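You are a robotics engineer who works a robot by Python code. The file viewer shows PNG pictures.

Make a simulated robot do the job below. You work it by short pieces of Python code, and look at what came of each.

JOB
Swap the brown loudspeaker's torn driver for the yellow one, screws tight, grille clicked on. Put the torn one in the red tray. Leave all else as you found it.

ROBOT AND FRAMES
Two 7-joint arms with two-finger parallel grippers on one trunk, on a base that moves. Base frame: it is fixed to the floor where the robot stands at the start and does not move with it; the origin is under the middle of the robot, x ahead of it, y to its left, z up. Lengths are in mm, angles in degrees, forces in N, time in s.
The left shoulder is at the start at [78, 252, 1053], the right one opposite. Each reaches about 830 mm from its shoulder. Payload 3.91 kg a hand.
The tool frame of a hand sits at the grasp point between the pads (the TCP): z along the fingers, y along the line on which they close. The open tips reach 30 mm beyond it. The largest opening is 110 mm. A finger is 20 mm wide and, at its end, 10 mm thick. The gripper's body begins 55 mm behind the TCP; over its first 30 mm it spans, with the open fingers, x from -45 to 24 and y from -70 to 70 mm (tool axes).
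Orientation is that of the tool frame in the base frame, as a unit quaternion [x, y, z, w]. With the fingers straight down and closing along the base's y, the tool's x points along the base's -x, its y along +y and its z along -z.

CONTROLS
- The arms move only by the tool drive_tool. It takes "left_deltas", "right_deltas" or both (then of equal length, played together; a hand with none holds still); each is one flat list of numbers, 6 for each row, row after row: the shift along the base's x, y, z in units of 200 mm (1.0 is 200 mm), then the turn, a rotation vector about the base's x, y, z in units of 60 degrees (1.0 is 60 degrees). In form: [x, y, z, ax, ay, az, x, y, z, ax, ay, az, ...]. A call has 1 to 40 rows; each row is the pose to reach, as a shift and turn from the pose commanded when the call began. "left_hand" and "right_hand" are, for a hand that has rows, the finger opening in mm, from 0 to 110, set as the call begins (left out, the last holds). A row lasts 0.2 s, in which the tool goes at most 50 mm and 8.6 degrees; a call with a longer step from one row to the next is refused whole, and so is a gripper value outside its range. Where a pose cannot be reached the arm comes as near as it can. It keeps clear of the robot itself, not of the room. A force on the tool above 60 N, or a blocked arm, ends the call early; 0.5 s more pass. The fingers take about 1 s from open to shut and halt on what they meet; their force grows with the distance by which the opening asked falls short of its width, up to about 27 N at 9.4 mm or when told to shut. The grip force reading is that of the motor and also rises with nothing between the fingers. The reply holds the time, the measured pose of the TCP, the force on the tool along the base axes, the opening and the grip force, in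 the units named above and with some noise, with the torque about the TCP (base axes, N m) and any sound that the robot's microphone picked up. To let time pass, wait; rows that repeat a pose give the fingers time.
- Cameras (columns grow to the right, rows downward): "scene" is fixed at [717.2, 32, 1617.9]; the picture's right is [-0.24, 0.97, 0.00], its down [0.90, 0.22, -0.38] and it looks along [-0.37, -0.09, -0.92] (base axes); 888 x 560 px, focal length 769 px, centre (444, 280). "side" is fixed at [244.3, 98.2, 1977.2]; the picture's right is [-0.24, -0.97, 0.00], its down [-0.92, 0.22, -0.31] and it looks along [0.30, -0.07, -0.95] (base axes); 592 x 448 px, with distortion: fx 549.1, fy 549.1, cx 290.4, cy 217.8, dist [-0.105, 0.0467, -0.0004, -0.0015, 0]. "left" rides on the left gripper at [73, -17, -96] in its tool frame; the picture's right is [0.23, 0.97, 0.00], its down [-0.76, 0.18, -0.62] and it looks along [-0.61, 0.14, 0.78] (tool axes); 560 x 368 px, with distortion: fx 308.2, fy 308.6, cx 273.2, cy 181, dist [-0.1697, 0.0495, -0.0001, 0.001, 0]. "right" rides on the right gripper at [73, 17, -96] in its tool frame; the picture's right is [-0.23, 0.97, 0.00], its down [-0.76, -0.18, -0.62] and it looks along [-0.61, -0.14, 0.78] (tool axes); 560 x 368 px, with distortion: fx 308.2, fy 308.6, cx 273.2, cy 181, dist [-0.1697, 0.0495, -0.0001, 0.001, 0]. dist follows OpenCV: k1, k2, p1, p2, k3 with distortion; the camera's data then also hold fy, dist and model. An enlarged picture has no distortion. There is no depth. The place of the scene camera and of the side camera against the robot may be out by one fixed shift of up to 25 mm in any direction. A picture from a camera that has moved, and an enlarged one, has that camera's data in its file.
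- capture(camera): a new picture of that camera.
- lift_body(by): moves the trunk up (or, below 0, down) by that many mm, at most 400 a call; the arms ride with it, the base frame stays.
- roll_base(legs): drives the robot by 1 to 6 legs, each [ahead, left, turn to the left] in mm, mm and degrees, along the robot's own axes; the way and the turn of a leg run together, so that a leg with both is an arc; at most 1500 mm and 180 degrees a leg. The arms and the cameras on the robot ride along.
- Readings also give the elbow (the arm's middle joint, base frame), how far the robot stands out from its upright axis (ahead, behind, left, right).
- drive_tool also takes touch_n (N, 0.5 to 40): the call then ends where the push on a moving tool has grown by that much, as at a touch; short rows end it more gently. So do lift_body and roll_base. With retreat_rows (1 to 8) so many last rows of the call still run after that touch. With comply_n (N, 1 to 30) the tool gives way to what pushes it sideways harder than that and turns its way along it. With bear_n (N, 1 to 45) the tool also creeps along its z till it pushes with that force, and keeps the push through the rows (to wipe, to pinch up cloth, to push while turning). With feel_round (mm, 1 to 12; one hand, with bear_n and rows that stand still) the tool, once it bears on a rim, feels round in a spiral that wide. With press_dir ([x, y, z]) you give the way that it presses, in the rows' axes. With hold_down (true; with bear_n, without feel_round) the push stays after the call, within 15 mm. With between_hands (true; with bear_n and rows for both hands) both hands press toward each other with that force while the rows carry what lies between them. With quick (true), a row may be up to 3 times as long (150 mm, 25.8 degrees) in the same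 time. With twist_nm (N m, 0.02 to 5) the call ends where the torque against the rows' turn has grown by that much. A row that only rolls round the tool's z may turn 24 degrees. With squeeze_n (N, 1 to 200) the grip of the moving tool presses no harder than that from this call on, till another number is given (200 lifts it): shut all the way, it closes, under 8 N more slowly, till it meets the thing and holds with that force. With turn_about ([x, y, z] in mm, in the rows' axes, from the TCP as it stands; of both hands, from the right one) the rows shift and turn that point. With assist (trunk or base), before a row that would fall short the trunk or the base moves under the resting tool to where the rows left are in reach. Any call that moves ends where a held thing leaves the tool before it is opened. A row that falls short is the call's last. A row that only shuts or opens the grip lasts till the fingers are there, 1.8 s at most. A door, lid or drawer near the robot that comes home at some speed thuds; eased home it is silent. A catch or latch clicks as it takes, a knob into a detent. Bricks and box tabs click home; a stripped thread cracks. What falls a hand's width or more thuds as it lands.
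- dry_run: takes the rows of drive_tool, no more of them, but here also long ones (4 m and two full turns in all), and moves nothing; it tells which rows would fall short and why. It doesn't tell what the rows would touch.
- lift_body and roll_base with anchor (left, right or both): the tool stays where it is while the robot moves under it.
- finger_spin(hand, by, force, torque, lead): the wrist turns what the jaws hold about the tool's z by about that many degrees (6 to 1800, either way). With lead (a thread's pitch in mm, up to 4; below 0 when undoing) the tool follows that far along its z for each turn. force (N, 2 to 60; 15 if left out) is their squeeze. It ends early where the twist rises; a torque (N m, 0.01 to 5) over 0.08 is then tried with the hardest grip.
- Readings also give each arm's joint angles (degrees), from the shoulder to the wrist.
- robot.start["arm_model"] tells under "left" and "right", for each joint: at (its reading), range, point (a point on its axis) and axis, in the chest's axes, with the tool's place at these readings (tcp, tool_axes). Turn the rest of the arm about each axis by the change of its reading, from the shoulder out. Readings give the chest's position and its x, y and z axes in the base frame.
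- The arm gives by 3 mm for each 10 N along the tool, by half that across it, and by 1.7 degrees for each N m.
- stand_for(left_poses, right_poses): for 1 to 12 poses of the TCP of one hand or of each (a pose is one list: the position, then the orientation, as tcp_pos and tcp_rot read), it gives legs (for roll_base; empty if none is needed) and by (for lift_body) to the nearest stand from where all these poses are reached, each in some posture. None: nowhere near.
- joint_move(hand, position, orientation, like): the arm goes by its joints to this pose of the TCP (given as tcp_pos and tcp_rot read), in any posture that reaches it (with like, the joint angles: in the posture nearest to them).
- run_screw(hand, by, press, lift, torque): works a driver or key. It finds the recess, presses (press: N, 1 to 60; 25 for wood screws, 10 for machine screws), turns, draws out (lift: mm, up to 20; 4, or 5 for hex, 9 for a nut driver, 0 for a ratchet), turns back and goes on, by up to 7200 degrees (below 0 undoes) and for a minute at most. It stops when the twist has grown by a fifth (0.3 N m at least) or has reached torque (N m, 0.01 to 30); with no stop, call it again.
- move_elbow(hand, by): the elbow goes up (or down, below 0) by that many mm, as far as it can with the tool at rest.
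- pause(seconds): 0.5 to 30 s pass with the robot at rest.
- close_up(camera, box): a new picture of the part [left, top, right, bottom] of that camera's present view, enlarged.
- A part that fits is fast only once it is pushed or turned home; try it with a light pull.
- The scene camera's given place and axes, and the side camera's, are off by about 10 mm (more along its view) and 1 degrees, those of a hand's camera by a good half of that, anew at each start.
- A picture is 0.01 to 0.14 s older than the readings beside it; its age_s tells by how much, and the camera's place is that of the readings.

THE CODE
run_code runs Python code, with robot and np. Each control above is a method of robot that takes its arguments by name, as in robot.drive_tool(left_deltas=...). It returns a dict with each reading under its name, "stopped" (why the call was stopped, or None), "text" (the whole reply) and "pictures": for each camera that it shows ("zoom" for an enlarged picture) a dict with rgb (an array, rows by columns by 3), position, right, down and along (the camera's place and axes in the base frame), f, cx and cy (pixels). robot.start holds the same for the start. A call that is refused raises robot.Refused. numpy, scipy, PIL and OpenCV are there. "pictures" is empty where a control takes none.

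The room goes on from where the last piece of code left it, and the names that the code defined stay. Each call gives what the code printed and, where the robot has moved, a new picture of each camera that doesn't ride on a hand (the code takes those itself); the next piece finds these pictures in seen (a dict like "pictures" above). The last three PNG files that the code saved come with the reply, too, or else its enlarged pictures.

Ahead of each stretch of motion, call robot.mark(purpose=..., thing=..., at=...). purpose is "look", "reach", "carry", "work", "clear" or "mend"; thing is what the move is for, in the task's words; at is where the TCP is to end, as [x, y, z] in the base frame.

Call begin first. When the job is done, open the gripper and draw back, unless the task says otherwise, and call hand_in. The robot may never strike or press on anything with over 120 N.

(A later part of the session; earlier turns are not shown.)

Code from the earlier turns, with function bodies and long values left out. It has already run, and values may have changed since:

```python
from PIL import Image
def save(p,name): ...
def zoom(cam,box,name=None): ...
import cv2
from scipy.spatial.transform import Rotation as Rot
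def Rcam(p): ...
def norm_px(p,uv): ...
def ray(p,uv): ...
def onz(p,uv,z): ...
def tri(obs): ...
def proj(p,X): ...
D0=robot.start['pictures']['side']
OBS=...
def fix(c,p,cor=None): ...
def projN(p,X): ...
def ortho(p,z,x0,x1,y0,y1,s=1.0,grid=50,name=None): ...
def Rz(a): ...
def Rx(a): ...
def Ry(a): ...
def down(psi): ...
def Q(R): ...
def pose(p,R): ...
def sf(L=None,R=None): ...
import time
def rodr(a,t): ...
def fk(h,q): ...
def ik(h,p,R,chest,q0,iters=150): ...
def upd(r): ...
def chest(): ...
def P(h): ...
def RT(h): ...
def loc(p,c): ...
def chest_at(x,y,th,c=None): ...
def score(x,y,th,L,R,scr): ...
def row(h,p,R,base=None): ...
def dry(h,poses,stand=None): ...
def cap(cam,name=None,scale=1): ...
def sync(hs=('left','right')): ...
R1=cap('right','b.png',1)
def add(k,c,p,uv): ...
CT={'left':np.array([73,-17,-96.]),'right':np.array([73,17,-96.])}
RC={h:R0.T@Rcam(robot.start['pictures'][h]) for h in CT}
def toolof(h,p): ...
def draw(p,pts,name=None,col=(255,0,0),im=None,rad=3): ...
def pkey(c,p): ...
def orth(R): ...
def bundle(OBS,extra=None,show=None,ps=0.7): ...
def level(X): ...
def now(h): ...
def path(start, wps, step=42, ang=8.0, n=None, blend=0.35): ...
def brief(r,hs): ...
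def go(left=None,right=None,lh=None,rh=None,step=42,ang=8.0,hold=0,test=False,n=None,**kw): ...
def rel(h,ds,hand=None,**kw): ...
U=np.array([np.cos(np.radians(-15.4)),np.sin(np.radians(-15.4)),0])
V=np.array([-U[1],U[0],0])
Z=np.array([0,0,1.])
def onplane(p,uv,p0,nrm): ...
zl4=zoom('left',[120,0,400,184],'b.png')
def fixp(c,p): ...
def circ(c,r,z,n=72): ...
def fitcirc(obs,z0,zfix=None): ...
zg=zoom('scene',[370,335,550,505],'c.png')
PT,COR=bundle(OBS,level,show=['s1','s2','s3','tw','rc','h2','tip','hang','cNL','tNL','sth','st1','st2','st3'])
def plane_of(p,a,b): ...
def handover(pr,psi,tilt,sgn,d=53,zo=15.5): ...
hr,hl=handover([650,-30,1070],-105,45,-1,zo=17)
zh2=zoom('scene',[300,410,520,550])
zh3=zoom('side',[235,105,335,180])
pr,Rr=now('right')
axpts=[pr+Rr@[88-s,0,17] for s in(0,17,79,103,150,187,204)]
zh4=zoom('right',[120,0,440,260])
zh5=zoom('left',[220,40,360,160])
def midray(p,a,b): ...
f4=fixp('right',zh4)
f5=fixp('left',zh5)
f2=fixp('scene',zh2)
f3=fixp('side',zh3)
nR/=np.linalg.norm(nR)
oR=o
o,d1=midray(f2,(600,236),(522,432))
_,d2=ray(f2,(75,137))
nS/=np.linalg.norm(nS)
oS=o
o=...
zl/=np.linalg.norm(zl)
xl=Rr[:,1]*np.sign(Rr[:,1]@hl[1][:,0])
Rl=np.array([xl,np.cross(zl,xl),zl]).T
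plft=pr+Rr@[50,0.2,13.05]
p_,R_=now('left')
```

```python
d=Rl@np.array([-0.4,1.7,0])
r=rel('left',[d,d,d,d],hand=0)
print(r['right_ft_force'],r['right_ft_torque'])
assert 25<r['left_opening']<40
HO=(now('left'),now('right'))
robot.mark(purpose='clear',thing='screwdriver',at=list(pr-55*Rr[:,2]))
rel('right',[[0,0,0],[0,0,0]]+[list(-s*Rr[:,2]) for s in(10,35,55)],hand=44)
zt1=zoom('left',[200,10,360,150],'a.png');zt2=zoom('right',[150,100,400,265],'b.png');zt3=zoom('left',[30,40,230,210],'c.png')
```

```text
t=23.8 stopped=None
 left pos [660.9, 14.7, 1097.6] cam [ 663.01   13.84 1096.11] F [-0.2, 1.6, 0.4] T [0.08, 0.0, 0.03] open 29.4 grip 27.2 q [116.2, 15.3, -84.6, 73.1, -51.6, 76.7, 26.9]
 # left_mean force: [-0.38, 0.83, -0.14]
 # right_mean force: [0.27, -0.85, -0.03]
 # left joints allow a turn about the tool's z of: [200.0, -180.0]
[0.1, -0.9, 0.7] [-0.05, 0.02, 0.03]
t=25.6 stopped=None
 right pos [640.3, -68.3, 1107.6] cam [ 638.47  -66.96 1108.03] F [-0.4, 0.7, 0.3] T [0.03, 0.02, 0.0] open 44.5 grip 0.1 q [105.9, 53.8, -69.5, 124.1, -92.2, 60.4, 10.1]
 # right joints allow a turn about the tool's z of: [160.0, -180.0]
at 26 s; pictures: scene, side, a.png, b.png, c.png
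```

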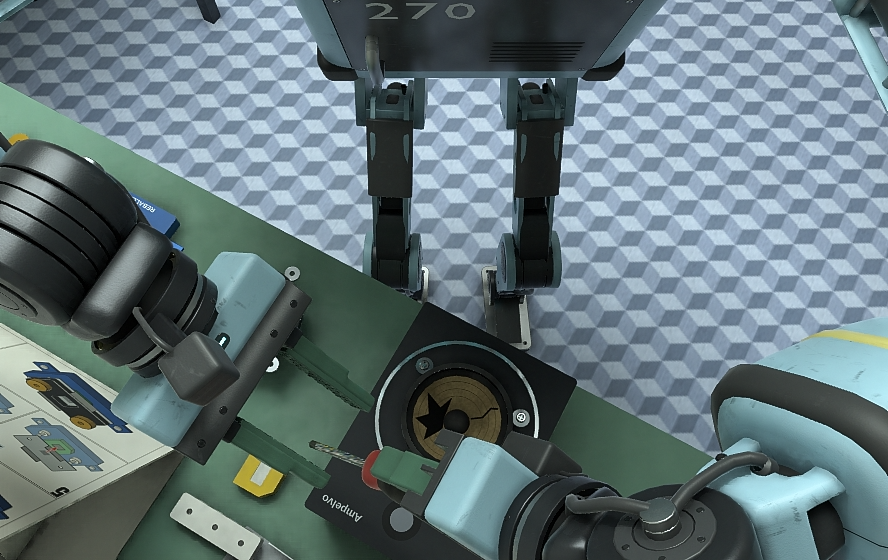

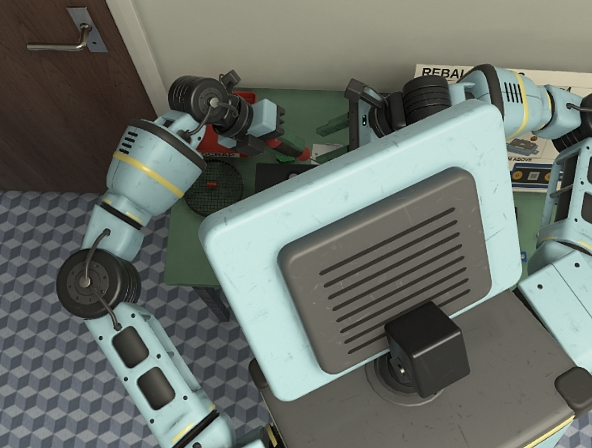

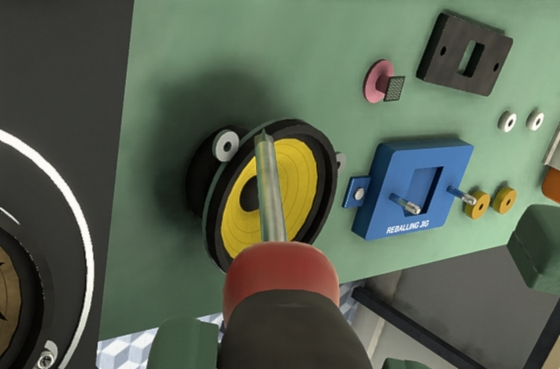

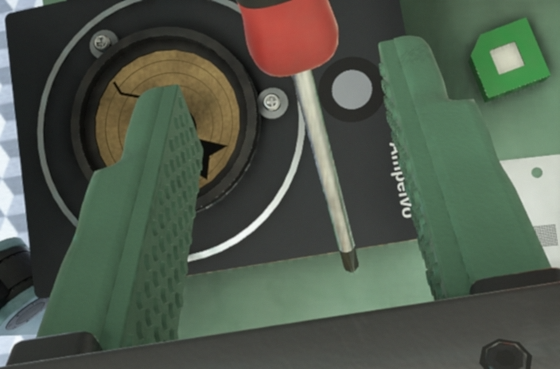

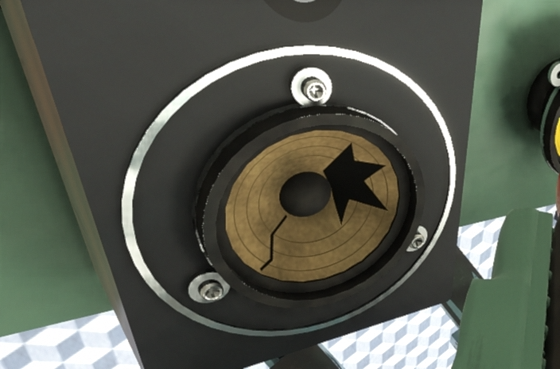

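```python
def zat(cam,X,half,name=None,mark=None):
    p=fixp(cam,cap(cam));u=proj(p,X);H,W=p['rgb'].shape[:2];a=half*W/H
    b=[int(max(0,u[0]-a)),int(max(0,u[1]-half)),int(min(W,u[0]+a)),int(min(H,u[1]+half))]
    z=zoom(cam,b)
    if name: draw(fixp(cam,z),mark or [],name,(255,0,0))
    return z
def tile(ims,name,cols=2):
    ims=[i['rgb'] if isinstance(i,dict) else i for i in ims]
    H=max(i.shape[0] for i in ims);W=max(i.shape[1] for i in ims)
    out=np.zeros((H*((len(ims)+cols-1)//cols),W*cols,3),np.uint8)
    for k,i in enumerate(ims): out[(k//cols)*H:(k//cols)*H+i.shape[0],(k%cols)*W:(k%cols)*W+i.shape[1]]=i
    Image.fromarray(out).save(name)
p_,R_=now('left');tip=p_+166*R_[:,2]
zt4=zat('scene',tip,35,'a.png')
zt5=zat('left',tip,28);zt6=zat('left',PT['s1'],28);zt7=zat('left',PT['s2'],28);zt8=zat('left',PT['s3'],28)
tile([zt5,zt6,zt7,zt8],'b.png')
zt9=zat('left',[510,-212,835],42);zt10=zat('right',PT['s1'],28);zt11=zat('right',PT['s2'],28);zt12=zat('right',tip,28)
tile([zt9,zt10,zt11,zt12],'c.png')
```

```text
at 26 s; pictures: a.png, b.png, c.png
```

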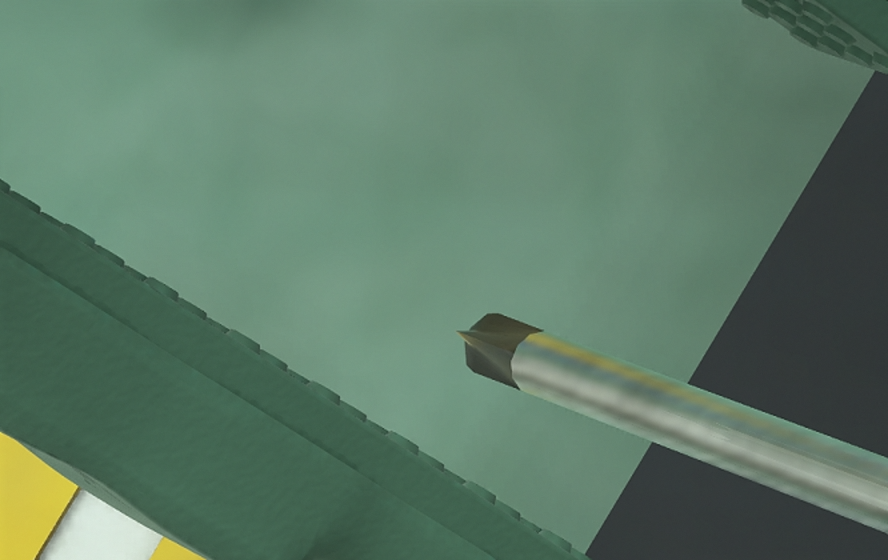

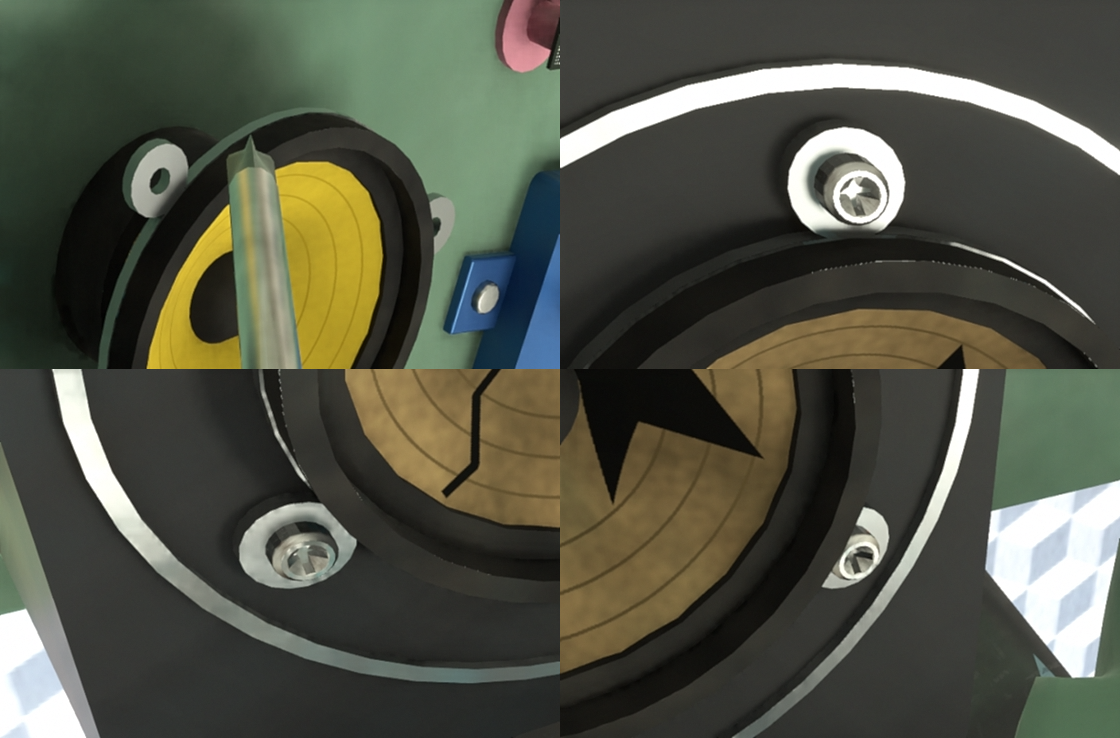

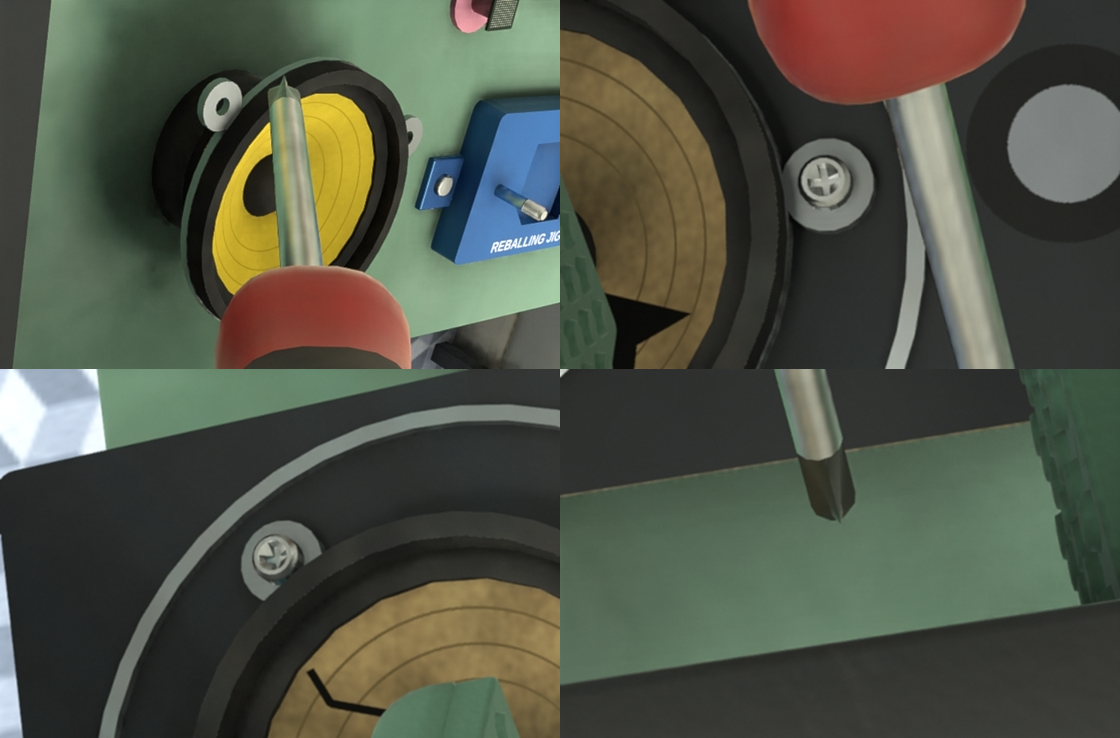

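```python
add('s1','left',zt6,(301,197));add('s2','left',zt7,(310,191));add('s3','left',zt8,(296,194));add('s1','right',zt10,(262,181));add('s2','right',zt11,(275,186))
add('e1','left',zt6,(286,182));add('e1','right',zt10,(268,184));add('e1','scene',zg,(330,464.5));add('e2','left',zt7,(297,176));add('e2','scene',zg,(646,273))
add('yC','left',zt5,(159,181));add('tw','right',zt2,(352,89.5));add('sth','right',zt2,(537,172))
OBS['s1']=[o for o in OBS['s1'] if o[1] is not zl4];OBS['s3']=[o for o in OBS['s3'] if o[1] is not zl4]
PT,COR=bundle(OBS,level,show=['s1','s2','s3','e1','e2','tw','yA','yB','yC','h1','h2','h3','sth','cNL'])
p_,R_=now('left');pl=plane_of(fixp('left',zt5),(250,152),(269,366))
for a,b in(((531.5,360.5),(260,83)),((470,339),(277,149))):
    print([R_.T@(X-p_) for X in(onplane(fixp('scene',zt4),a,*pl),onplane(fixp('right',zt12),b,*pl))])
print('shaft base',R_.T@(onplane(fixp('right',zt10),(358,100),*pl)-p_),R_.T@(onplane(fixp('scene',zt4),(887,496),*pl)-p_))
print('rim outer',fitcirc([(fixp('left',zt6),[(340,261),(200,288),(480,293)]),(fixp('left',zt7),[(283,30),(335,150),(470,222)]),(fixp('left',zt8),[(322,30),(270,205),(130,320)]),(fixp('right',zt11),[(450,143),(290,207),(200,340)]),(fixp('scene',zg),[(250,275),(434,92),(618,277),(434,459)])],913))
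print('ring outer',fitcirc([(fixp('left',zt6),[(280,64),(0,140),(559,150)]),(fixp('left',zt7),[(53,0),(200,247),(480,314)]),(fixp('left',zt8),[(418,0),(320,230)]),(fixp('right',zt11),[(470,35),(200,165)]),(fixp('scene',zg),[(165,285),(434,19),(704,287),(434,556)])],905))
print('ring inner',fitcirc([(fixp('left',zt6),[(280,88),(0,163),(559,177)]),(fixp('left',zt7),[(77,0),(480,297)]),(fixp('left',zt8),[(403,0)]),(fixp('right',zt11),[(470,51)]),(fixp('scene',zg),[(176,285),(434,30),(692,287),(434,545)])],905))
```

```text
yA [ 457.55 -187.02  842.57] sd [0.67 0.65 1.12] res [0.33 0.73 0.42]
yB [ 514.35 -267.64  842.55] sd [0.69 0.73 1.15] res [0.17 0.47 0.16 0.66]
yC [ 555.58 -178.04  842.58] sd [0.57 0.56 1.1 ] res [0.23 0.58 0.35 0.86 0.11]
s1 [632.5    1.45 910.9 ] sd [0.47 0.47 0.89] res [0.14 0.94 0.54 1.08]
s2 [563.59  71.62 911.02] sd [0.54 0.52 0.91] res [0.6  0.48 0.85 0.45]
s3 [537.61 -22.96 910.86] sd [0.52 0.51 0.9 ] res [1.14 0.76 0.87 1.33]
tw [671.88  -9.7  904.88] sd [0.51 0.45 0.99] res [0.44 1.03 0.58 0.24 0.36 0.3  0.38]
h1 [ 707.67 -216.16  814.17] sd [0.73 0.7  1.38] res [0.17 0.39 0.17]
h2 [ 715.53 -187.32  814.17] sd [0.71 0.64 1.39] res [0.22 0.41 0.27]
h3 [ 723.58 -158.37  814.17] sd [0.69 0.6  1.39] res [0.06 0.39 0.38]
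cNL [517.63 115.23 903.81] sd [0.59 0.59 1.25] res [0.33 1.22 0.67]
sth [759.78 -85.62 801.1 ] sd [0.59 0.53 1.3 ] res [0.24 0.12 0.1  0.13]
e1 [632.46   1.56 905.84] sd [0.51 0.47 1.09] res [0.96 0.73 0.89]
e2 [563.27  72.04 906.48] sd [0.69 0.53 1.27] res [0.32 0.34]
[[ 4.82  7.46 29.79 -0.99  0.24  0.2 ]
 [-4.33 10.03 18.33  0.53  0.09 -0.2 ]
 [-4.68 -8.31  5.65  0.06 -0.16  0.46]
 [-2.74  0.37 -9.08  0.28  0.24  0.16]] [ -2.46   4.18 -20.05   9.64   0.44  28.95]
pose offs max [0.87 0.72 0.67 0.13 0.08 0.01] cost 30.69741435593969
[array([  1.95,  -4.8 , 152.15]), array([  1.96,  -4.84, 153.58])]
[array([  2.38,  -5.27, 165.72]), array([  2.12,  -5.23, 167.33])]
shaft base [ 1.12 -2.54 71.21] [ 0.57 -2.63 81.88]
rim outer (array([577.9 ,  16.89,  49.11, 914.18]), np.float64(0.8068017980330484))
ring outer (array([577.69,  17.3 ,  72.77, 905.27]), np.float64(0.6112352277980351))
ring inner (array([578.02,  16.9 ,  69.67, 905.65]), np.float64(0.195878298057507))
at 26 s; pictures: none, as the robot has not moved
```

```python
def virt(h,p,R):
    q=dict(robot.start['pictures'][h]);q['position']=np.array(p)+R@CT[h];q['right'],q['down'],q['along']=(R@RC[h]).T;return fix(h,q)
for p,y in(([530,-205,1070],20),([560,-205,1070],20),([580,-200,1070],20),([600,-195,1080],10),([580,-200,1050],35)):
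    print(p,y,[proj(virt('right',p,down(y)),PT[k]).round() for k in('s1','s2','s3')],ik('right',p,down(y),chest(),[114,37,-57,128,-66,115,-83])[0])
print('poster',tri([(fix('side',D0),(395,185)),(fixp('right',R1),(210,104))]))
pl=plane_of(fixp('right',R1),(210,104),(166,272))
for uv in((395,185),(405.5,125),(416,65)):
    X=onplane(fix('side',D0),uv,*pl);print(X,(X-[578,17,0])@U,(X-[578,17,0])@V)
TIP=np.array([2.2,-5.2,166.5])
def over(S,R,dz): return np.array(S)+[0,0,dz]-R@TIP
Rs=down(130)
pr2=now('right')[0]
go(right=[(pr2+[-15,-70,10],down(-80)@Ry(36)),([580,-200,1070],down(20))],left=[(now('left')[0]+[0,15,10],now('left')[1]),(over(PT['s3'],Rs,40),Rs),(over(PT['s3'],Rs,10),Rs)],test=True)
```

```text
[530, -205, 1070] 20 [array([443., 181.]), array([525., 137.]), array([462., 101.])] [  99.14   53.47  -56.18  137.72  -78.03  111.24 -101.99]
[560, -205, 1070] 20 [array([455., 159.]), array([541., 113.]), array([476.,  72.])] [  98.8    53.23  -56.71  132.18  -80.96  111.88 -107.83]
[580, -200, 1070] 20 [array([459., 143.]), array([549.,  94.]), array([481.,  49.])] [  99.41   51.99  -57.92  128.05  -82.87  111.97 -110.95]
[600, -195, 1080] 10 [array([476.,  91.]), array([575.,  16.]), array([481., -17.])] [ 102.     50.52  -59.42  123.29  -83.14  112.35 -103.8 ]
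[580, -200, 1050] 35 [array([430., 191.]), array([518., 163.]), array([474., 108.])] [  95.95   52.36  -57.95  128.97  -86.09  110.86 -126.64]
poster (array([ 645.73, -243.31,  790.22]), array([1.86, 1.86]))
[ 641.76 -240.23  805.59] 129.77709868074476 -231.0657612412276
[ 722.57 -264.27  933.77] 214.07581127597626 -232.78118276806555
[ 790.62 -284.2  1048.54] 284.9738111602153 -233.9243090872647
18 rows every row is in reach
at 26 s; pictures: scene, side
```

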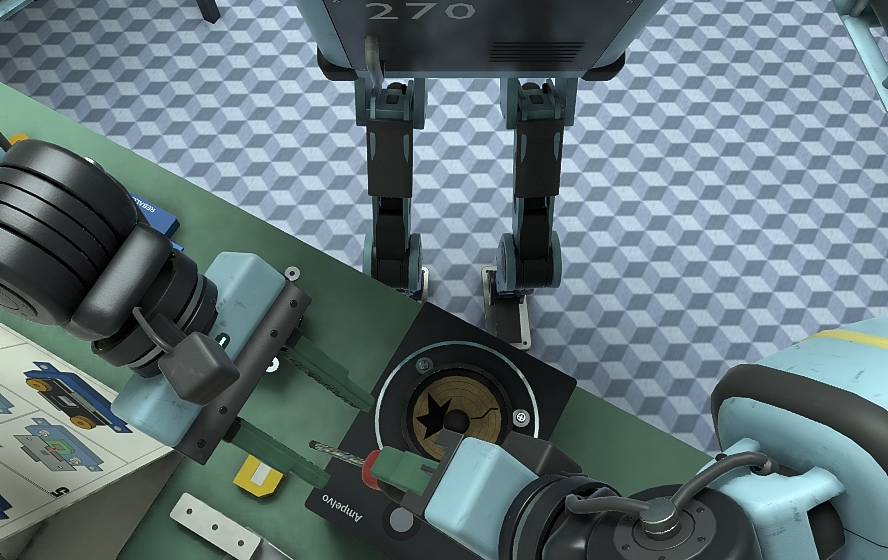

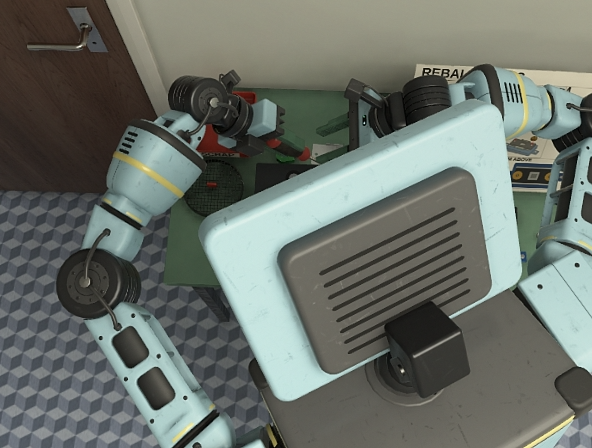

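```python
PO=np.array([641.8,-240.2,803.]);PE=np.array([790.6,-284.2,1048.5])-PO
def dposter(X):
    d=np.array(X)-PO;e=PE/np.linalg.norm(PE);a=np.clip(d@e,0,np.linalg.norm(PE));b=np.clip(-d@V,0,450)
    return np.linalg.norm(d-a*e+b*V)
def armclear(q):
    cp,cR=chest();pts=fk('right',q)[2]@cR.T+cp
    return min((round(dposter(pts[5]+(pts[3]-pts[5])*t)),round(t,2)) for t in np.linspace(0,1,21))
print('forearm axis to poster at pick',armclear([97.6,24.2,-90.9,56.6,-97.5,76.7,-27.4]))
robot.mark(purpose='carry',thing='screwdriver',at=list(over(PT['s3'],Rs,10)))
go(right=[(pr2+[-15,-70,10],down(-80)@Ry(36)),([555,-205,1065],down(22))],left=[(now('left')[0]+[0,15,10],now('left')[1]),(over(PT['s3'],Rs,40),Rs),(over(PT['s3'],Rs,12),Rs)],rh=20)
a1=zat('left',PT['s3']+5*Z,28);a2=zat('right',PT['s3']+5*Z,28);a3=zat('scene',PT['s3'],40,'b.png')
tile([a1,a2,cap('left'),cap('right')],'a.png')
```

```text
forearm axis to poster at pick (88, np.float64(0.4))
t=29.5 stopped=None
 left pos [530.5, -24.0, 1090.7] cam [ 532.2   -23.4  1089.52] F [0.3, 1.1, -0.5] T [-0.01, -0.01, -0.01] open 29.2 grip 27.0 q [133.9, 6.4, -93.3, 102.0, -69.4, 84.9, 30.1]
 right pos [557.2, -207.1, 1065.6] cam [ 555.82 -205.65 1063.97] F [0.6, -0.2, -0.4] T [0.02, 0.0, 0.0] open 20.4 grip 0.0 q [107.8, 56.5, -68.0, 133.0, -79.1, 105.1, -111.0]
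 # left joints allow a turn about the tool's z of: [200.0, -160.0]
 # right joints allow a turn about the tool's z of: [280.0, -60.0]
at 30 s; pictures: scene, side, b.png, a.png
```

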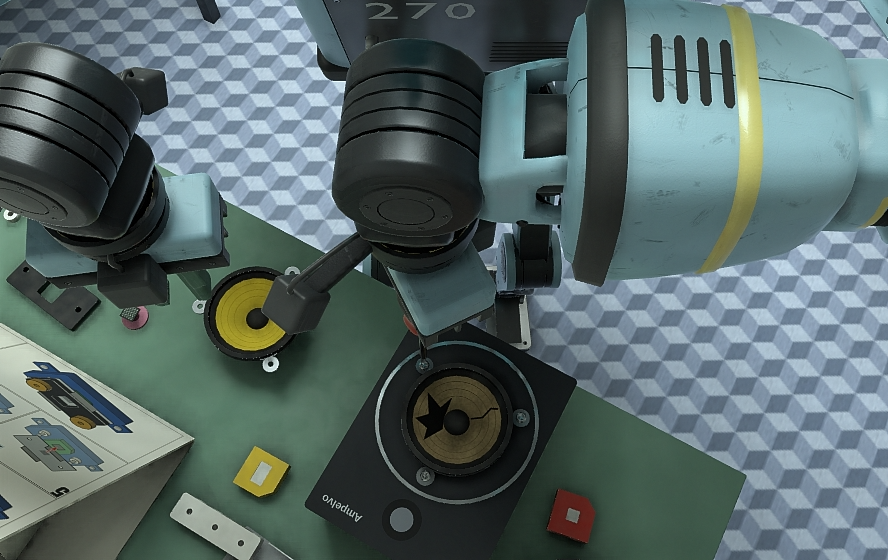

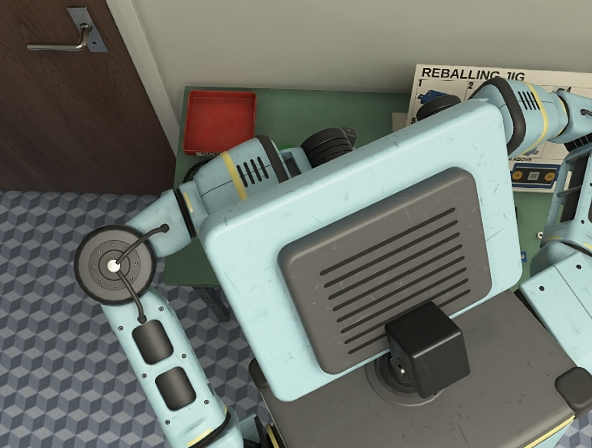

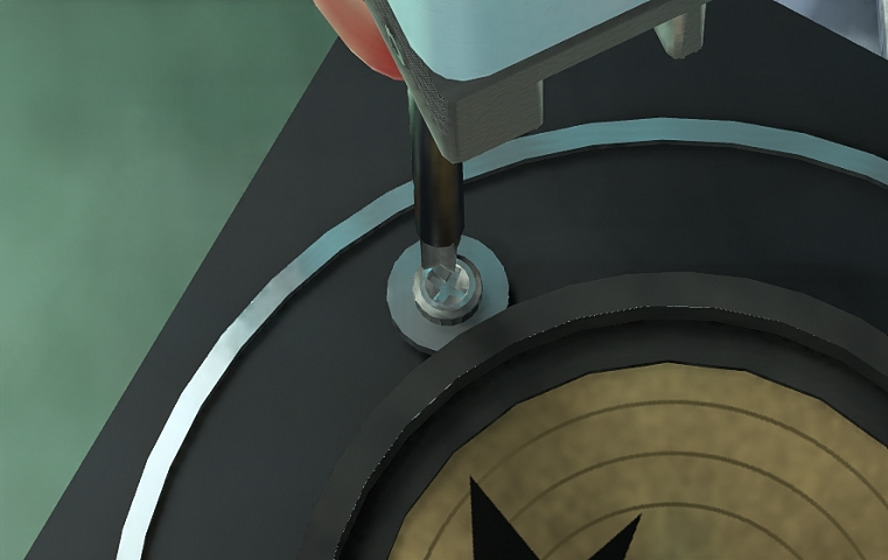

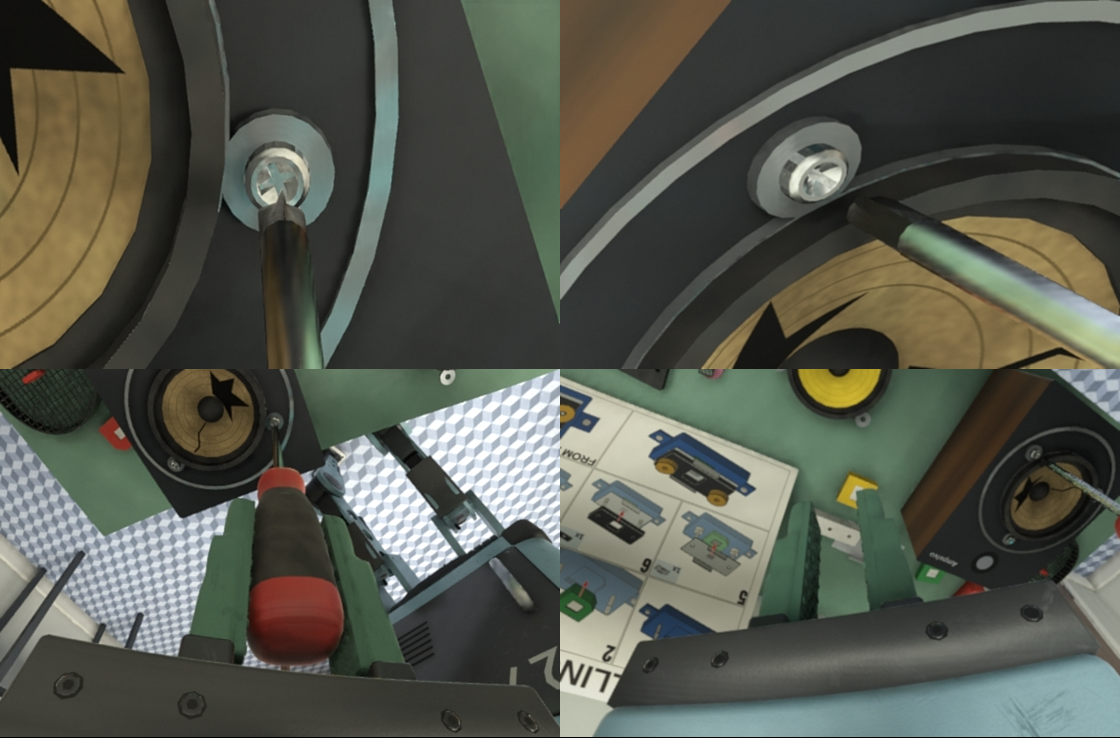

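```python
def offset(views,z):
    A=[];b=[]
    for c,p,head,a,b_ in views:
        f=fix(c,p);o,n=plane_of(f,a,b_);H=onz(f,head,z);A.append(n[:2]);b.append(n@(H-o));print(c,'head',H,'n',n,'d %.2f'%b[-1])
    return np.linalg.lstsq(np.array(A),np.array(b),rcond=None)[0]
d=offset([('left',a1,(278,182),(282,215),(296,366)),('right',a2,(262,180),(348,237),(559,345)),('scene',a3,(447,285),(438,180),(439.5,240))],911);print('move by',d)
p_,R_=now('left');X=onplane(fix('right',a2),(290,206),*plane_of(fix('left',a1),(282,215),(296,366)));print(X,R_.T@(X-p_))
print(tri([(fix('right',a2),(290,206)),(fix('scene',a3),(440,272))]))
print(proj(fix('left',a1),p_+R_@TIP),proj(fix('right',a2),p_+R_@TIP),proj(fix('scene',a3),p_+R_@TIP),p_+R_@TIP)
```

```text
left head [538.02 -22.82 911.  ] n [0.53 0.85 0.02] d 0.13
right head [536.58 -22.6  911.  ] n [ 0.97 -0.23  0.05] d -1.60
scene head [537.59 -23.05 911.  ] n [ 0.27 -0.96  0.02] d -0.82
move by [-1.3   0.72]
[537.52 -22.9  920.31] [  2.86  -4.41 169.22]
(array([538.  , -23.25, 920.29]), array([0.59, 0.59]))
[274.28 214.94] [305.21 214.35] [453.65 263.12] [537.7  -21.88 923.03]
at 30 s; pictures: none, as the robot has not moved
```

```python
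robot.mark(purpose='work',thing='screw',at=list(now('left')[0]+[0,0,-10]))
rel('left',[[-0.8,0.5,-4]])
r=upd(robot.run_screw(hand='left',by=-1080,press=14,lift=4));brief(r,['left'])
def lookscrew(k,dz=4):
    global a1,a2,a3
    a1=zat('left',PT[k]+dz*Z,28);a2=zat('right',PT[k]+dz*Z,28);a3=zat('scene',PT[k],40,'b.png');tile([a1,a2],'a.png')
    p_,R_=now('left');print('tip',p_+R_@TIP,'z axis',R_[:,2]*57.3,'yaw',np.degrees(np.arctan2(-R_[1,0],-R_[0,0])))
lookscrew('s3')
```

```text
t=30.0 stopped=None
 left pos [530.0, -24.9, 1087.4] cam [ 531.29  -24.59 1086.07] F [1.0, -0.4, -0.7] T [-0.01, 0.01, 0.01] open 29.2 grip 26.7 q [133.6, 6.4, -93.5, 102.3, -69.7, 84.6, 30.5]
 # left joints allow a turn about the tool's z of: [200.0, -160.0]
t=83.8 stopped=None
 left pos [535.8, -22.4, 1083.7] cam [ 536.68  -23.37 1082.43] F [-0.2, -0.1, -0.9] T [0.02, -0.02, -0.01] open 29.0 grip 27.1 q [131.0, 7.2, -92.1, 102.4, -72.1, 85.0, 152.3]
 # turned: -473.0
tip [533.59 -23.34 915.86] z axis [  0.4   -1.26 -57.28] yaw -108.08234580792114
at 84 s; pictures: scene, side, b.png, a.png
```

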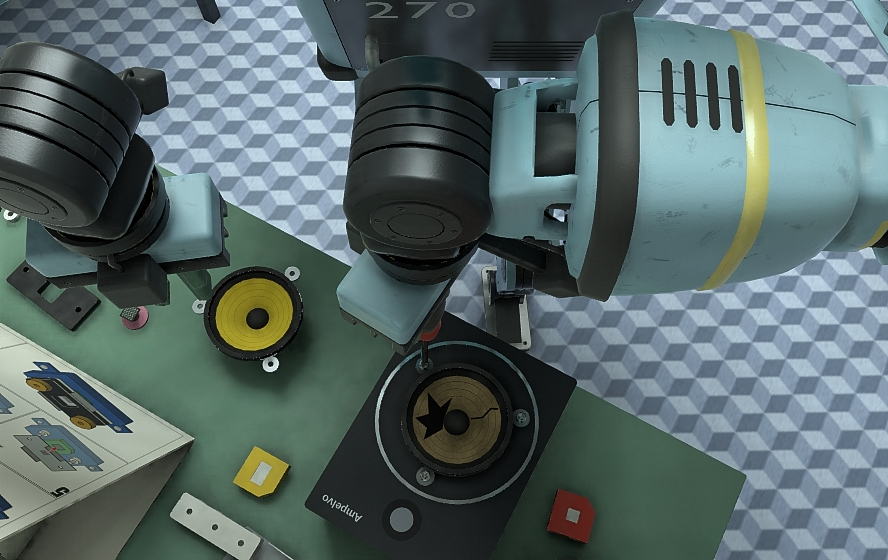

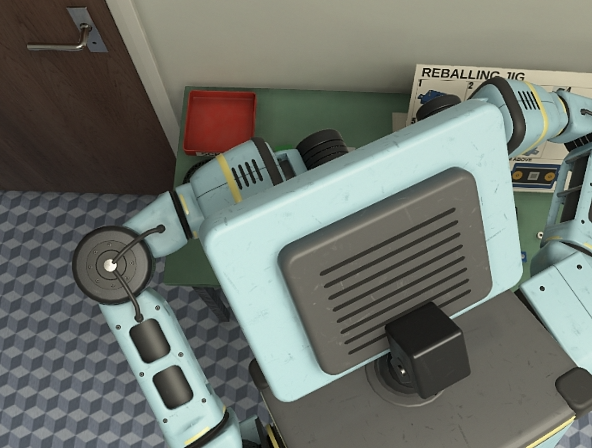

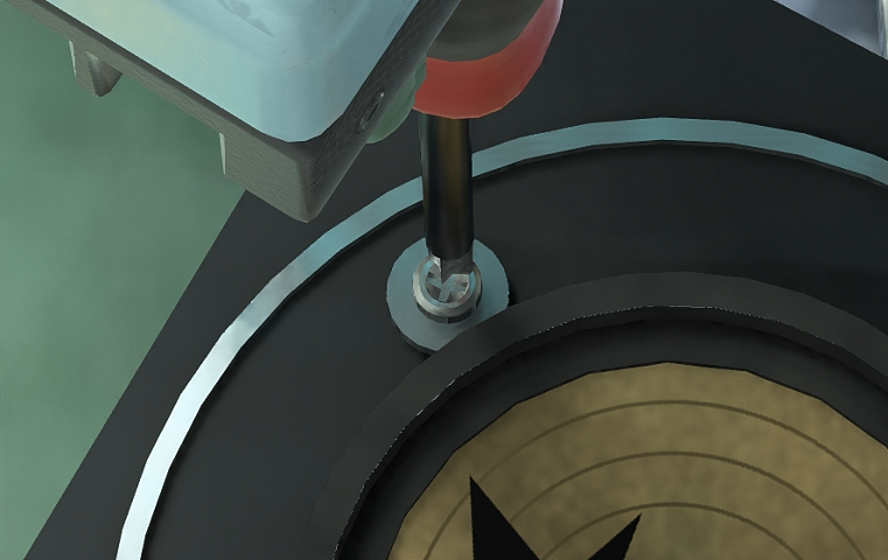

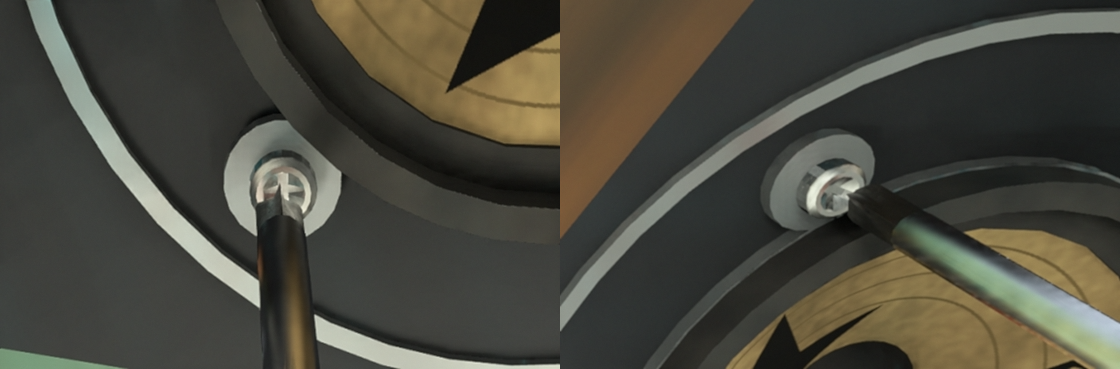

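```python
p_,R_=now('left');X=onplane(fix('right',a2),(288,202),*plane_of(fix('left',a1),(280,220),(290,366)));print(X,R_.T@(X-p_))
def hz(c,p,uv,xy):
    o,d=ray(fix(c,p),uv);t=((np.array(xy[:2])-o[:2])@d[:2])/(d[:2]@d[:2]);return o+t*d
print('ear',hz('right',a2,(261,182),PT['s3']),'head',hz('right',a2,(277,194),PT['s3']))
t=time.time()
r=upd(robot.run_screw(hand='left',by=-1080,press=12,lift=4));brief(r,['left']);print(time.time()-t)
lookscrew('s3')
```

```text
[536.7  -24.79 921.94] [  1.68  -1.72 160.48]
ear [536.89 -22.74 911.18] head [537.14 -22.82 916.16]
t=129.1 stopped=None
 left pos [537.1, -23.3, 1081.9] cam [ 537.76  -23.74 1080.36] F [0.4, -0.8, -1.3] T [-0.07, -0.02, -0.01] open 29.1 grip 26.9 q [130.4, 7.0, -92.4, 101.5, -71.5, 85.3, 123.9]
 # turned: -1078.0
40.76213216781616
tip [533.91 -21.9  913.81] z axis [ -0.62  -1.17 -57.28] yaw -135.65084735599578
at 129 s; pictures: scene, side, b.png, a.png
```

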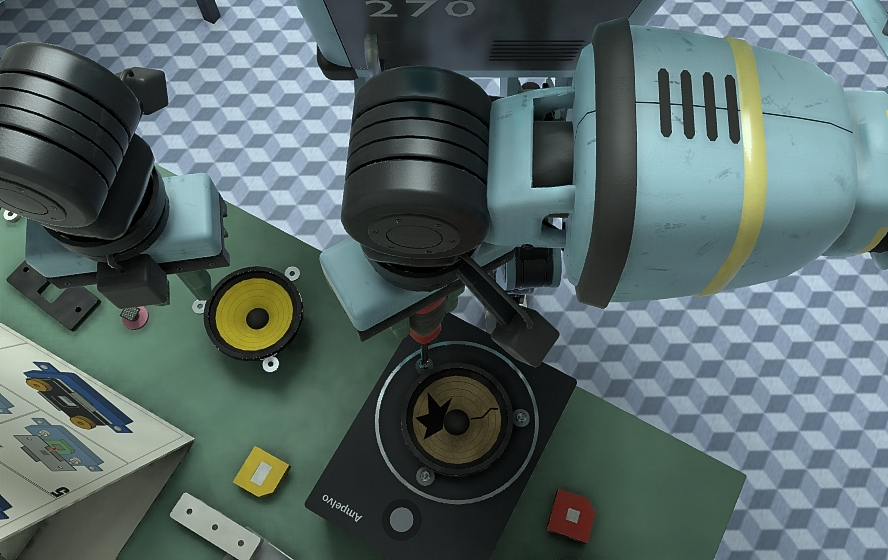

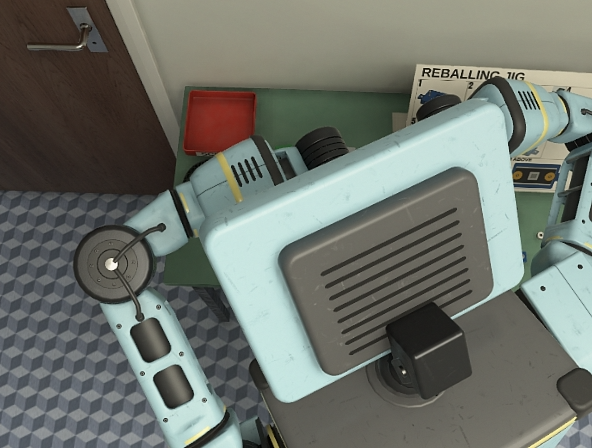

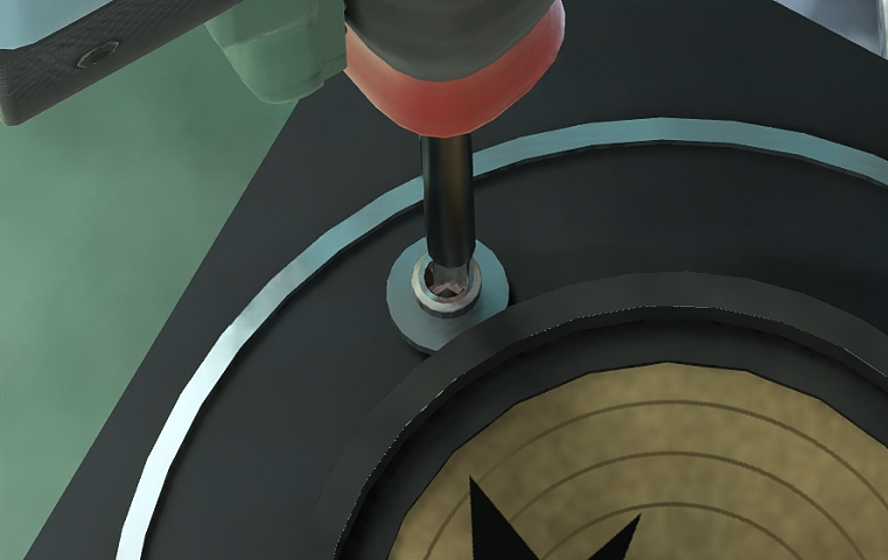

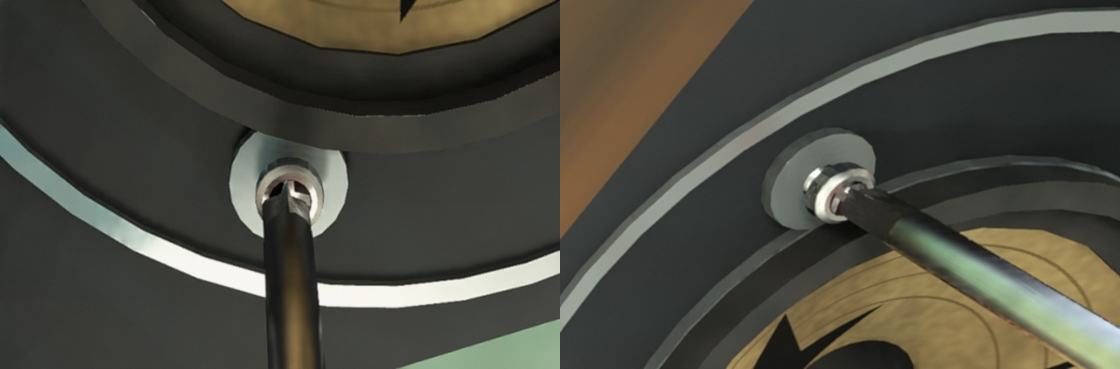

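```python
print('ear',hz('right',a2,(261,181),PT['s3']),'head',hz('right',a2,(286,197),PT['s3']))
E3=[('right',a2,(261,181)),('left',a1,(289,187)),('scene',a3,(448.5,291))]
r=upd(robot.run_screw(hand='left',by=-1080,press=10,lift=4));brief(r,['left'])
lookscrew('s3')
```

```text
ear [536.89 -22.74 911.01] head [536.98 -22.77 918.29]
t=178.0 stopped=None
 left pos [536.7, -23.1, 1086.9] cam [ 537.48  -23.06 1087.  ] F [-0.7, 0.2, -1.2] T [0.01, 0.01, 0.0] open 29.1 grip 27.2 q [126.4, 6.7, -88.8, 100.8, -73.9, 89.4, 105.4]
 # turned: -912.0
tip [534.04 -20.39 920.46] z axis [ -1.11  -1.02 -57.28] yaw -154.89417607579227
at 178 s; pictures: scene, side, b.png, a.png
```

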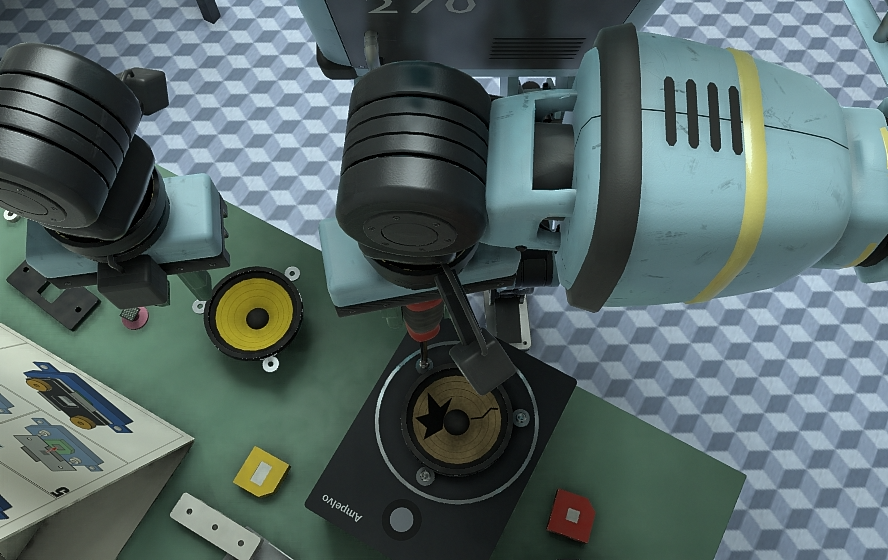

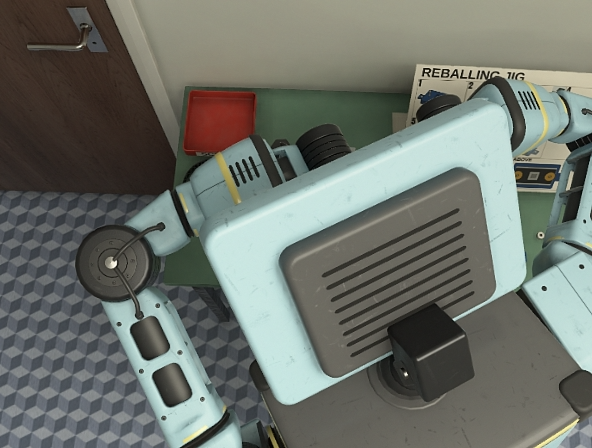

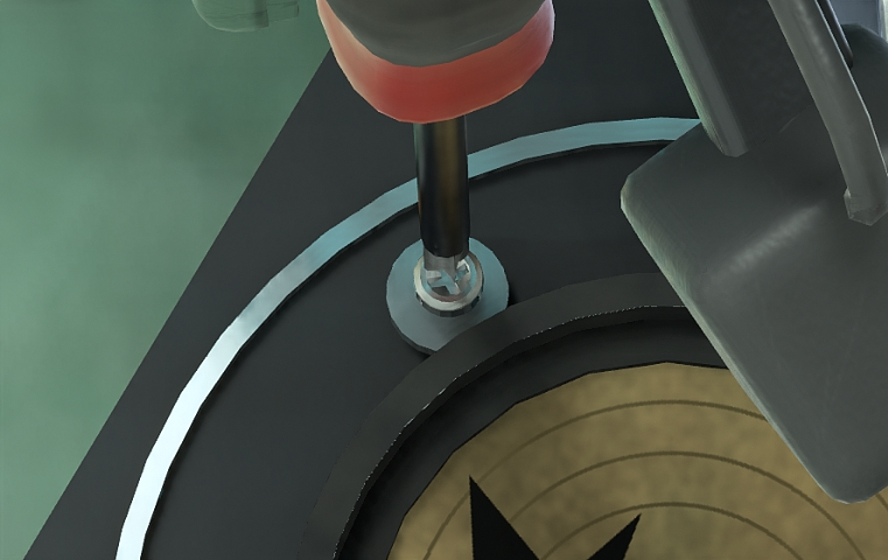

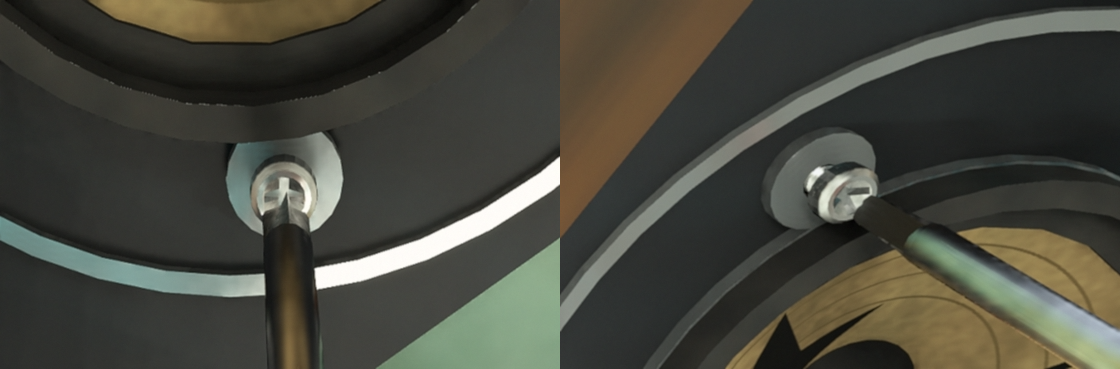

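```python
def crop(p,c,half=60,s=5,gain=1.0):
    im=p['rgb'] if isinstance(p,dict) else p
    x0,y0=int(c[0]-half),int(c[1]-half)
    M=np.array([[s,0,-x0*s],[0,s,-y0*s]],float)
    o=cv2.warpAffine(np.ascontiguousarray(im),M,(2*half*s,2*half*s),flags=cv2.INTER_CUBIC)
    o=(255*(o/255.)**(1/gain)).astype(np.uint8)
    for x in range((x0//20+1)*20,x0+2*half,20):
        cv2.line(o,((x-x0)*s,0),((x-x0)*s,10),(255,255,0));cv2.putText(o,str(x),((x-x0)*s-12,22),0,0.4,(255,255,0))
    for y in range((y0//20+1)*20,y0+2*half,20):
        cv2.line(o,(0,(y-y0)*s),(10,(y-y0)*s),(255,255,0));cv2.putText(o,str(y),(12,(y-y0)*s+4),0,0.4,(255,255,0))
    return o
tile([crop(a1,(280,190),gain=1.3),crop(a2,(280,190),gain=1.3),crop(a3,(450,290),gain=1.3)],'a.png',3)
def rimcheck(views,c,r,z,name):
    tile([draw(f,circ(c,r,z,120),None,(255,0,0),im=(255*(f['rgb']/255.)**0.6).astype(np.uint8),rad=1) for f in views],name)
rimcheck([fixp('left',zt6),fixp('left',zt7),fixp('left',zt8),fixp('right',zt11)],(577.9,16.9),49.1,914.2,'b.png')
```

```text
at 178 s; pictures: a.png, b.png
```

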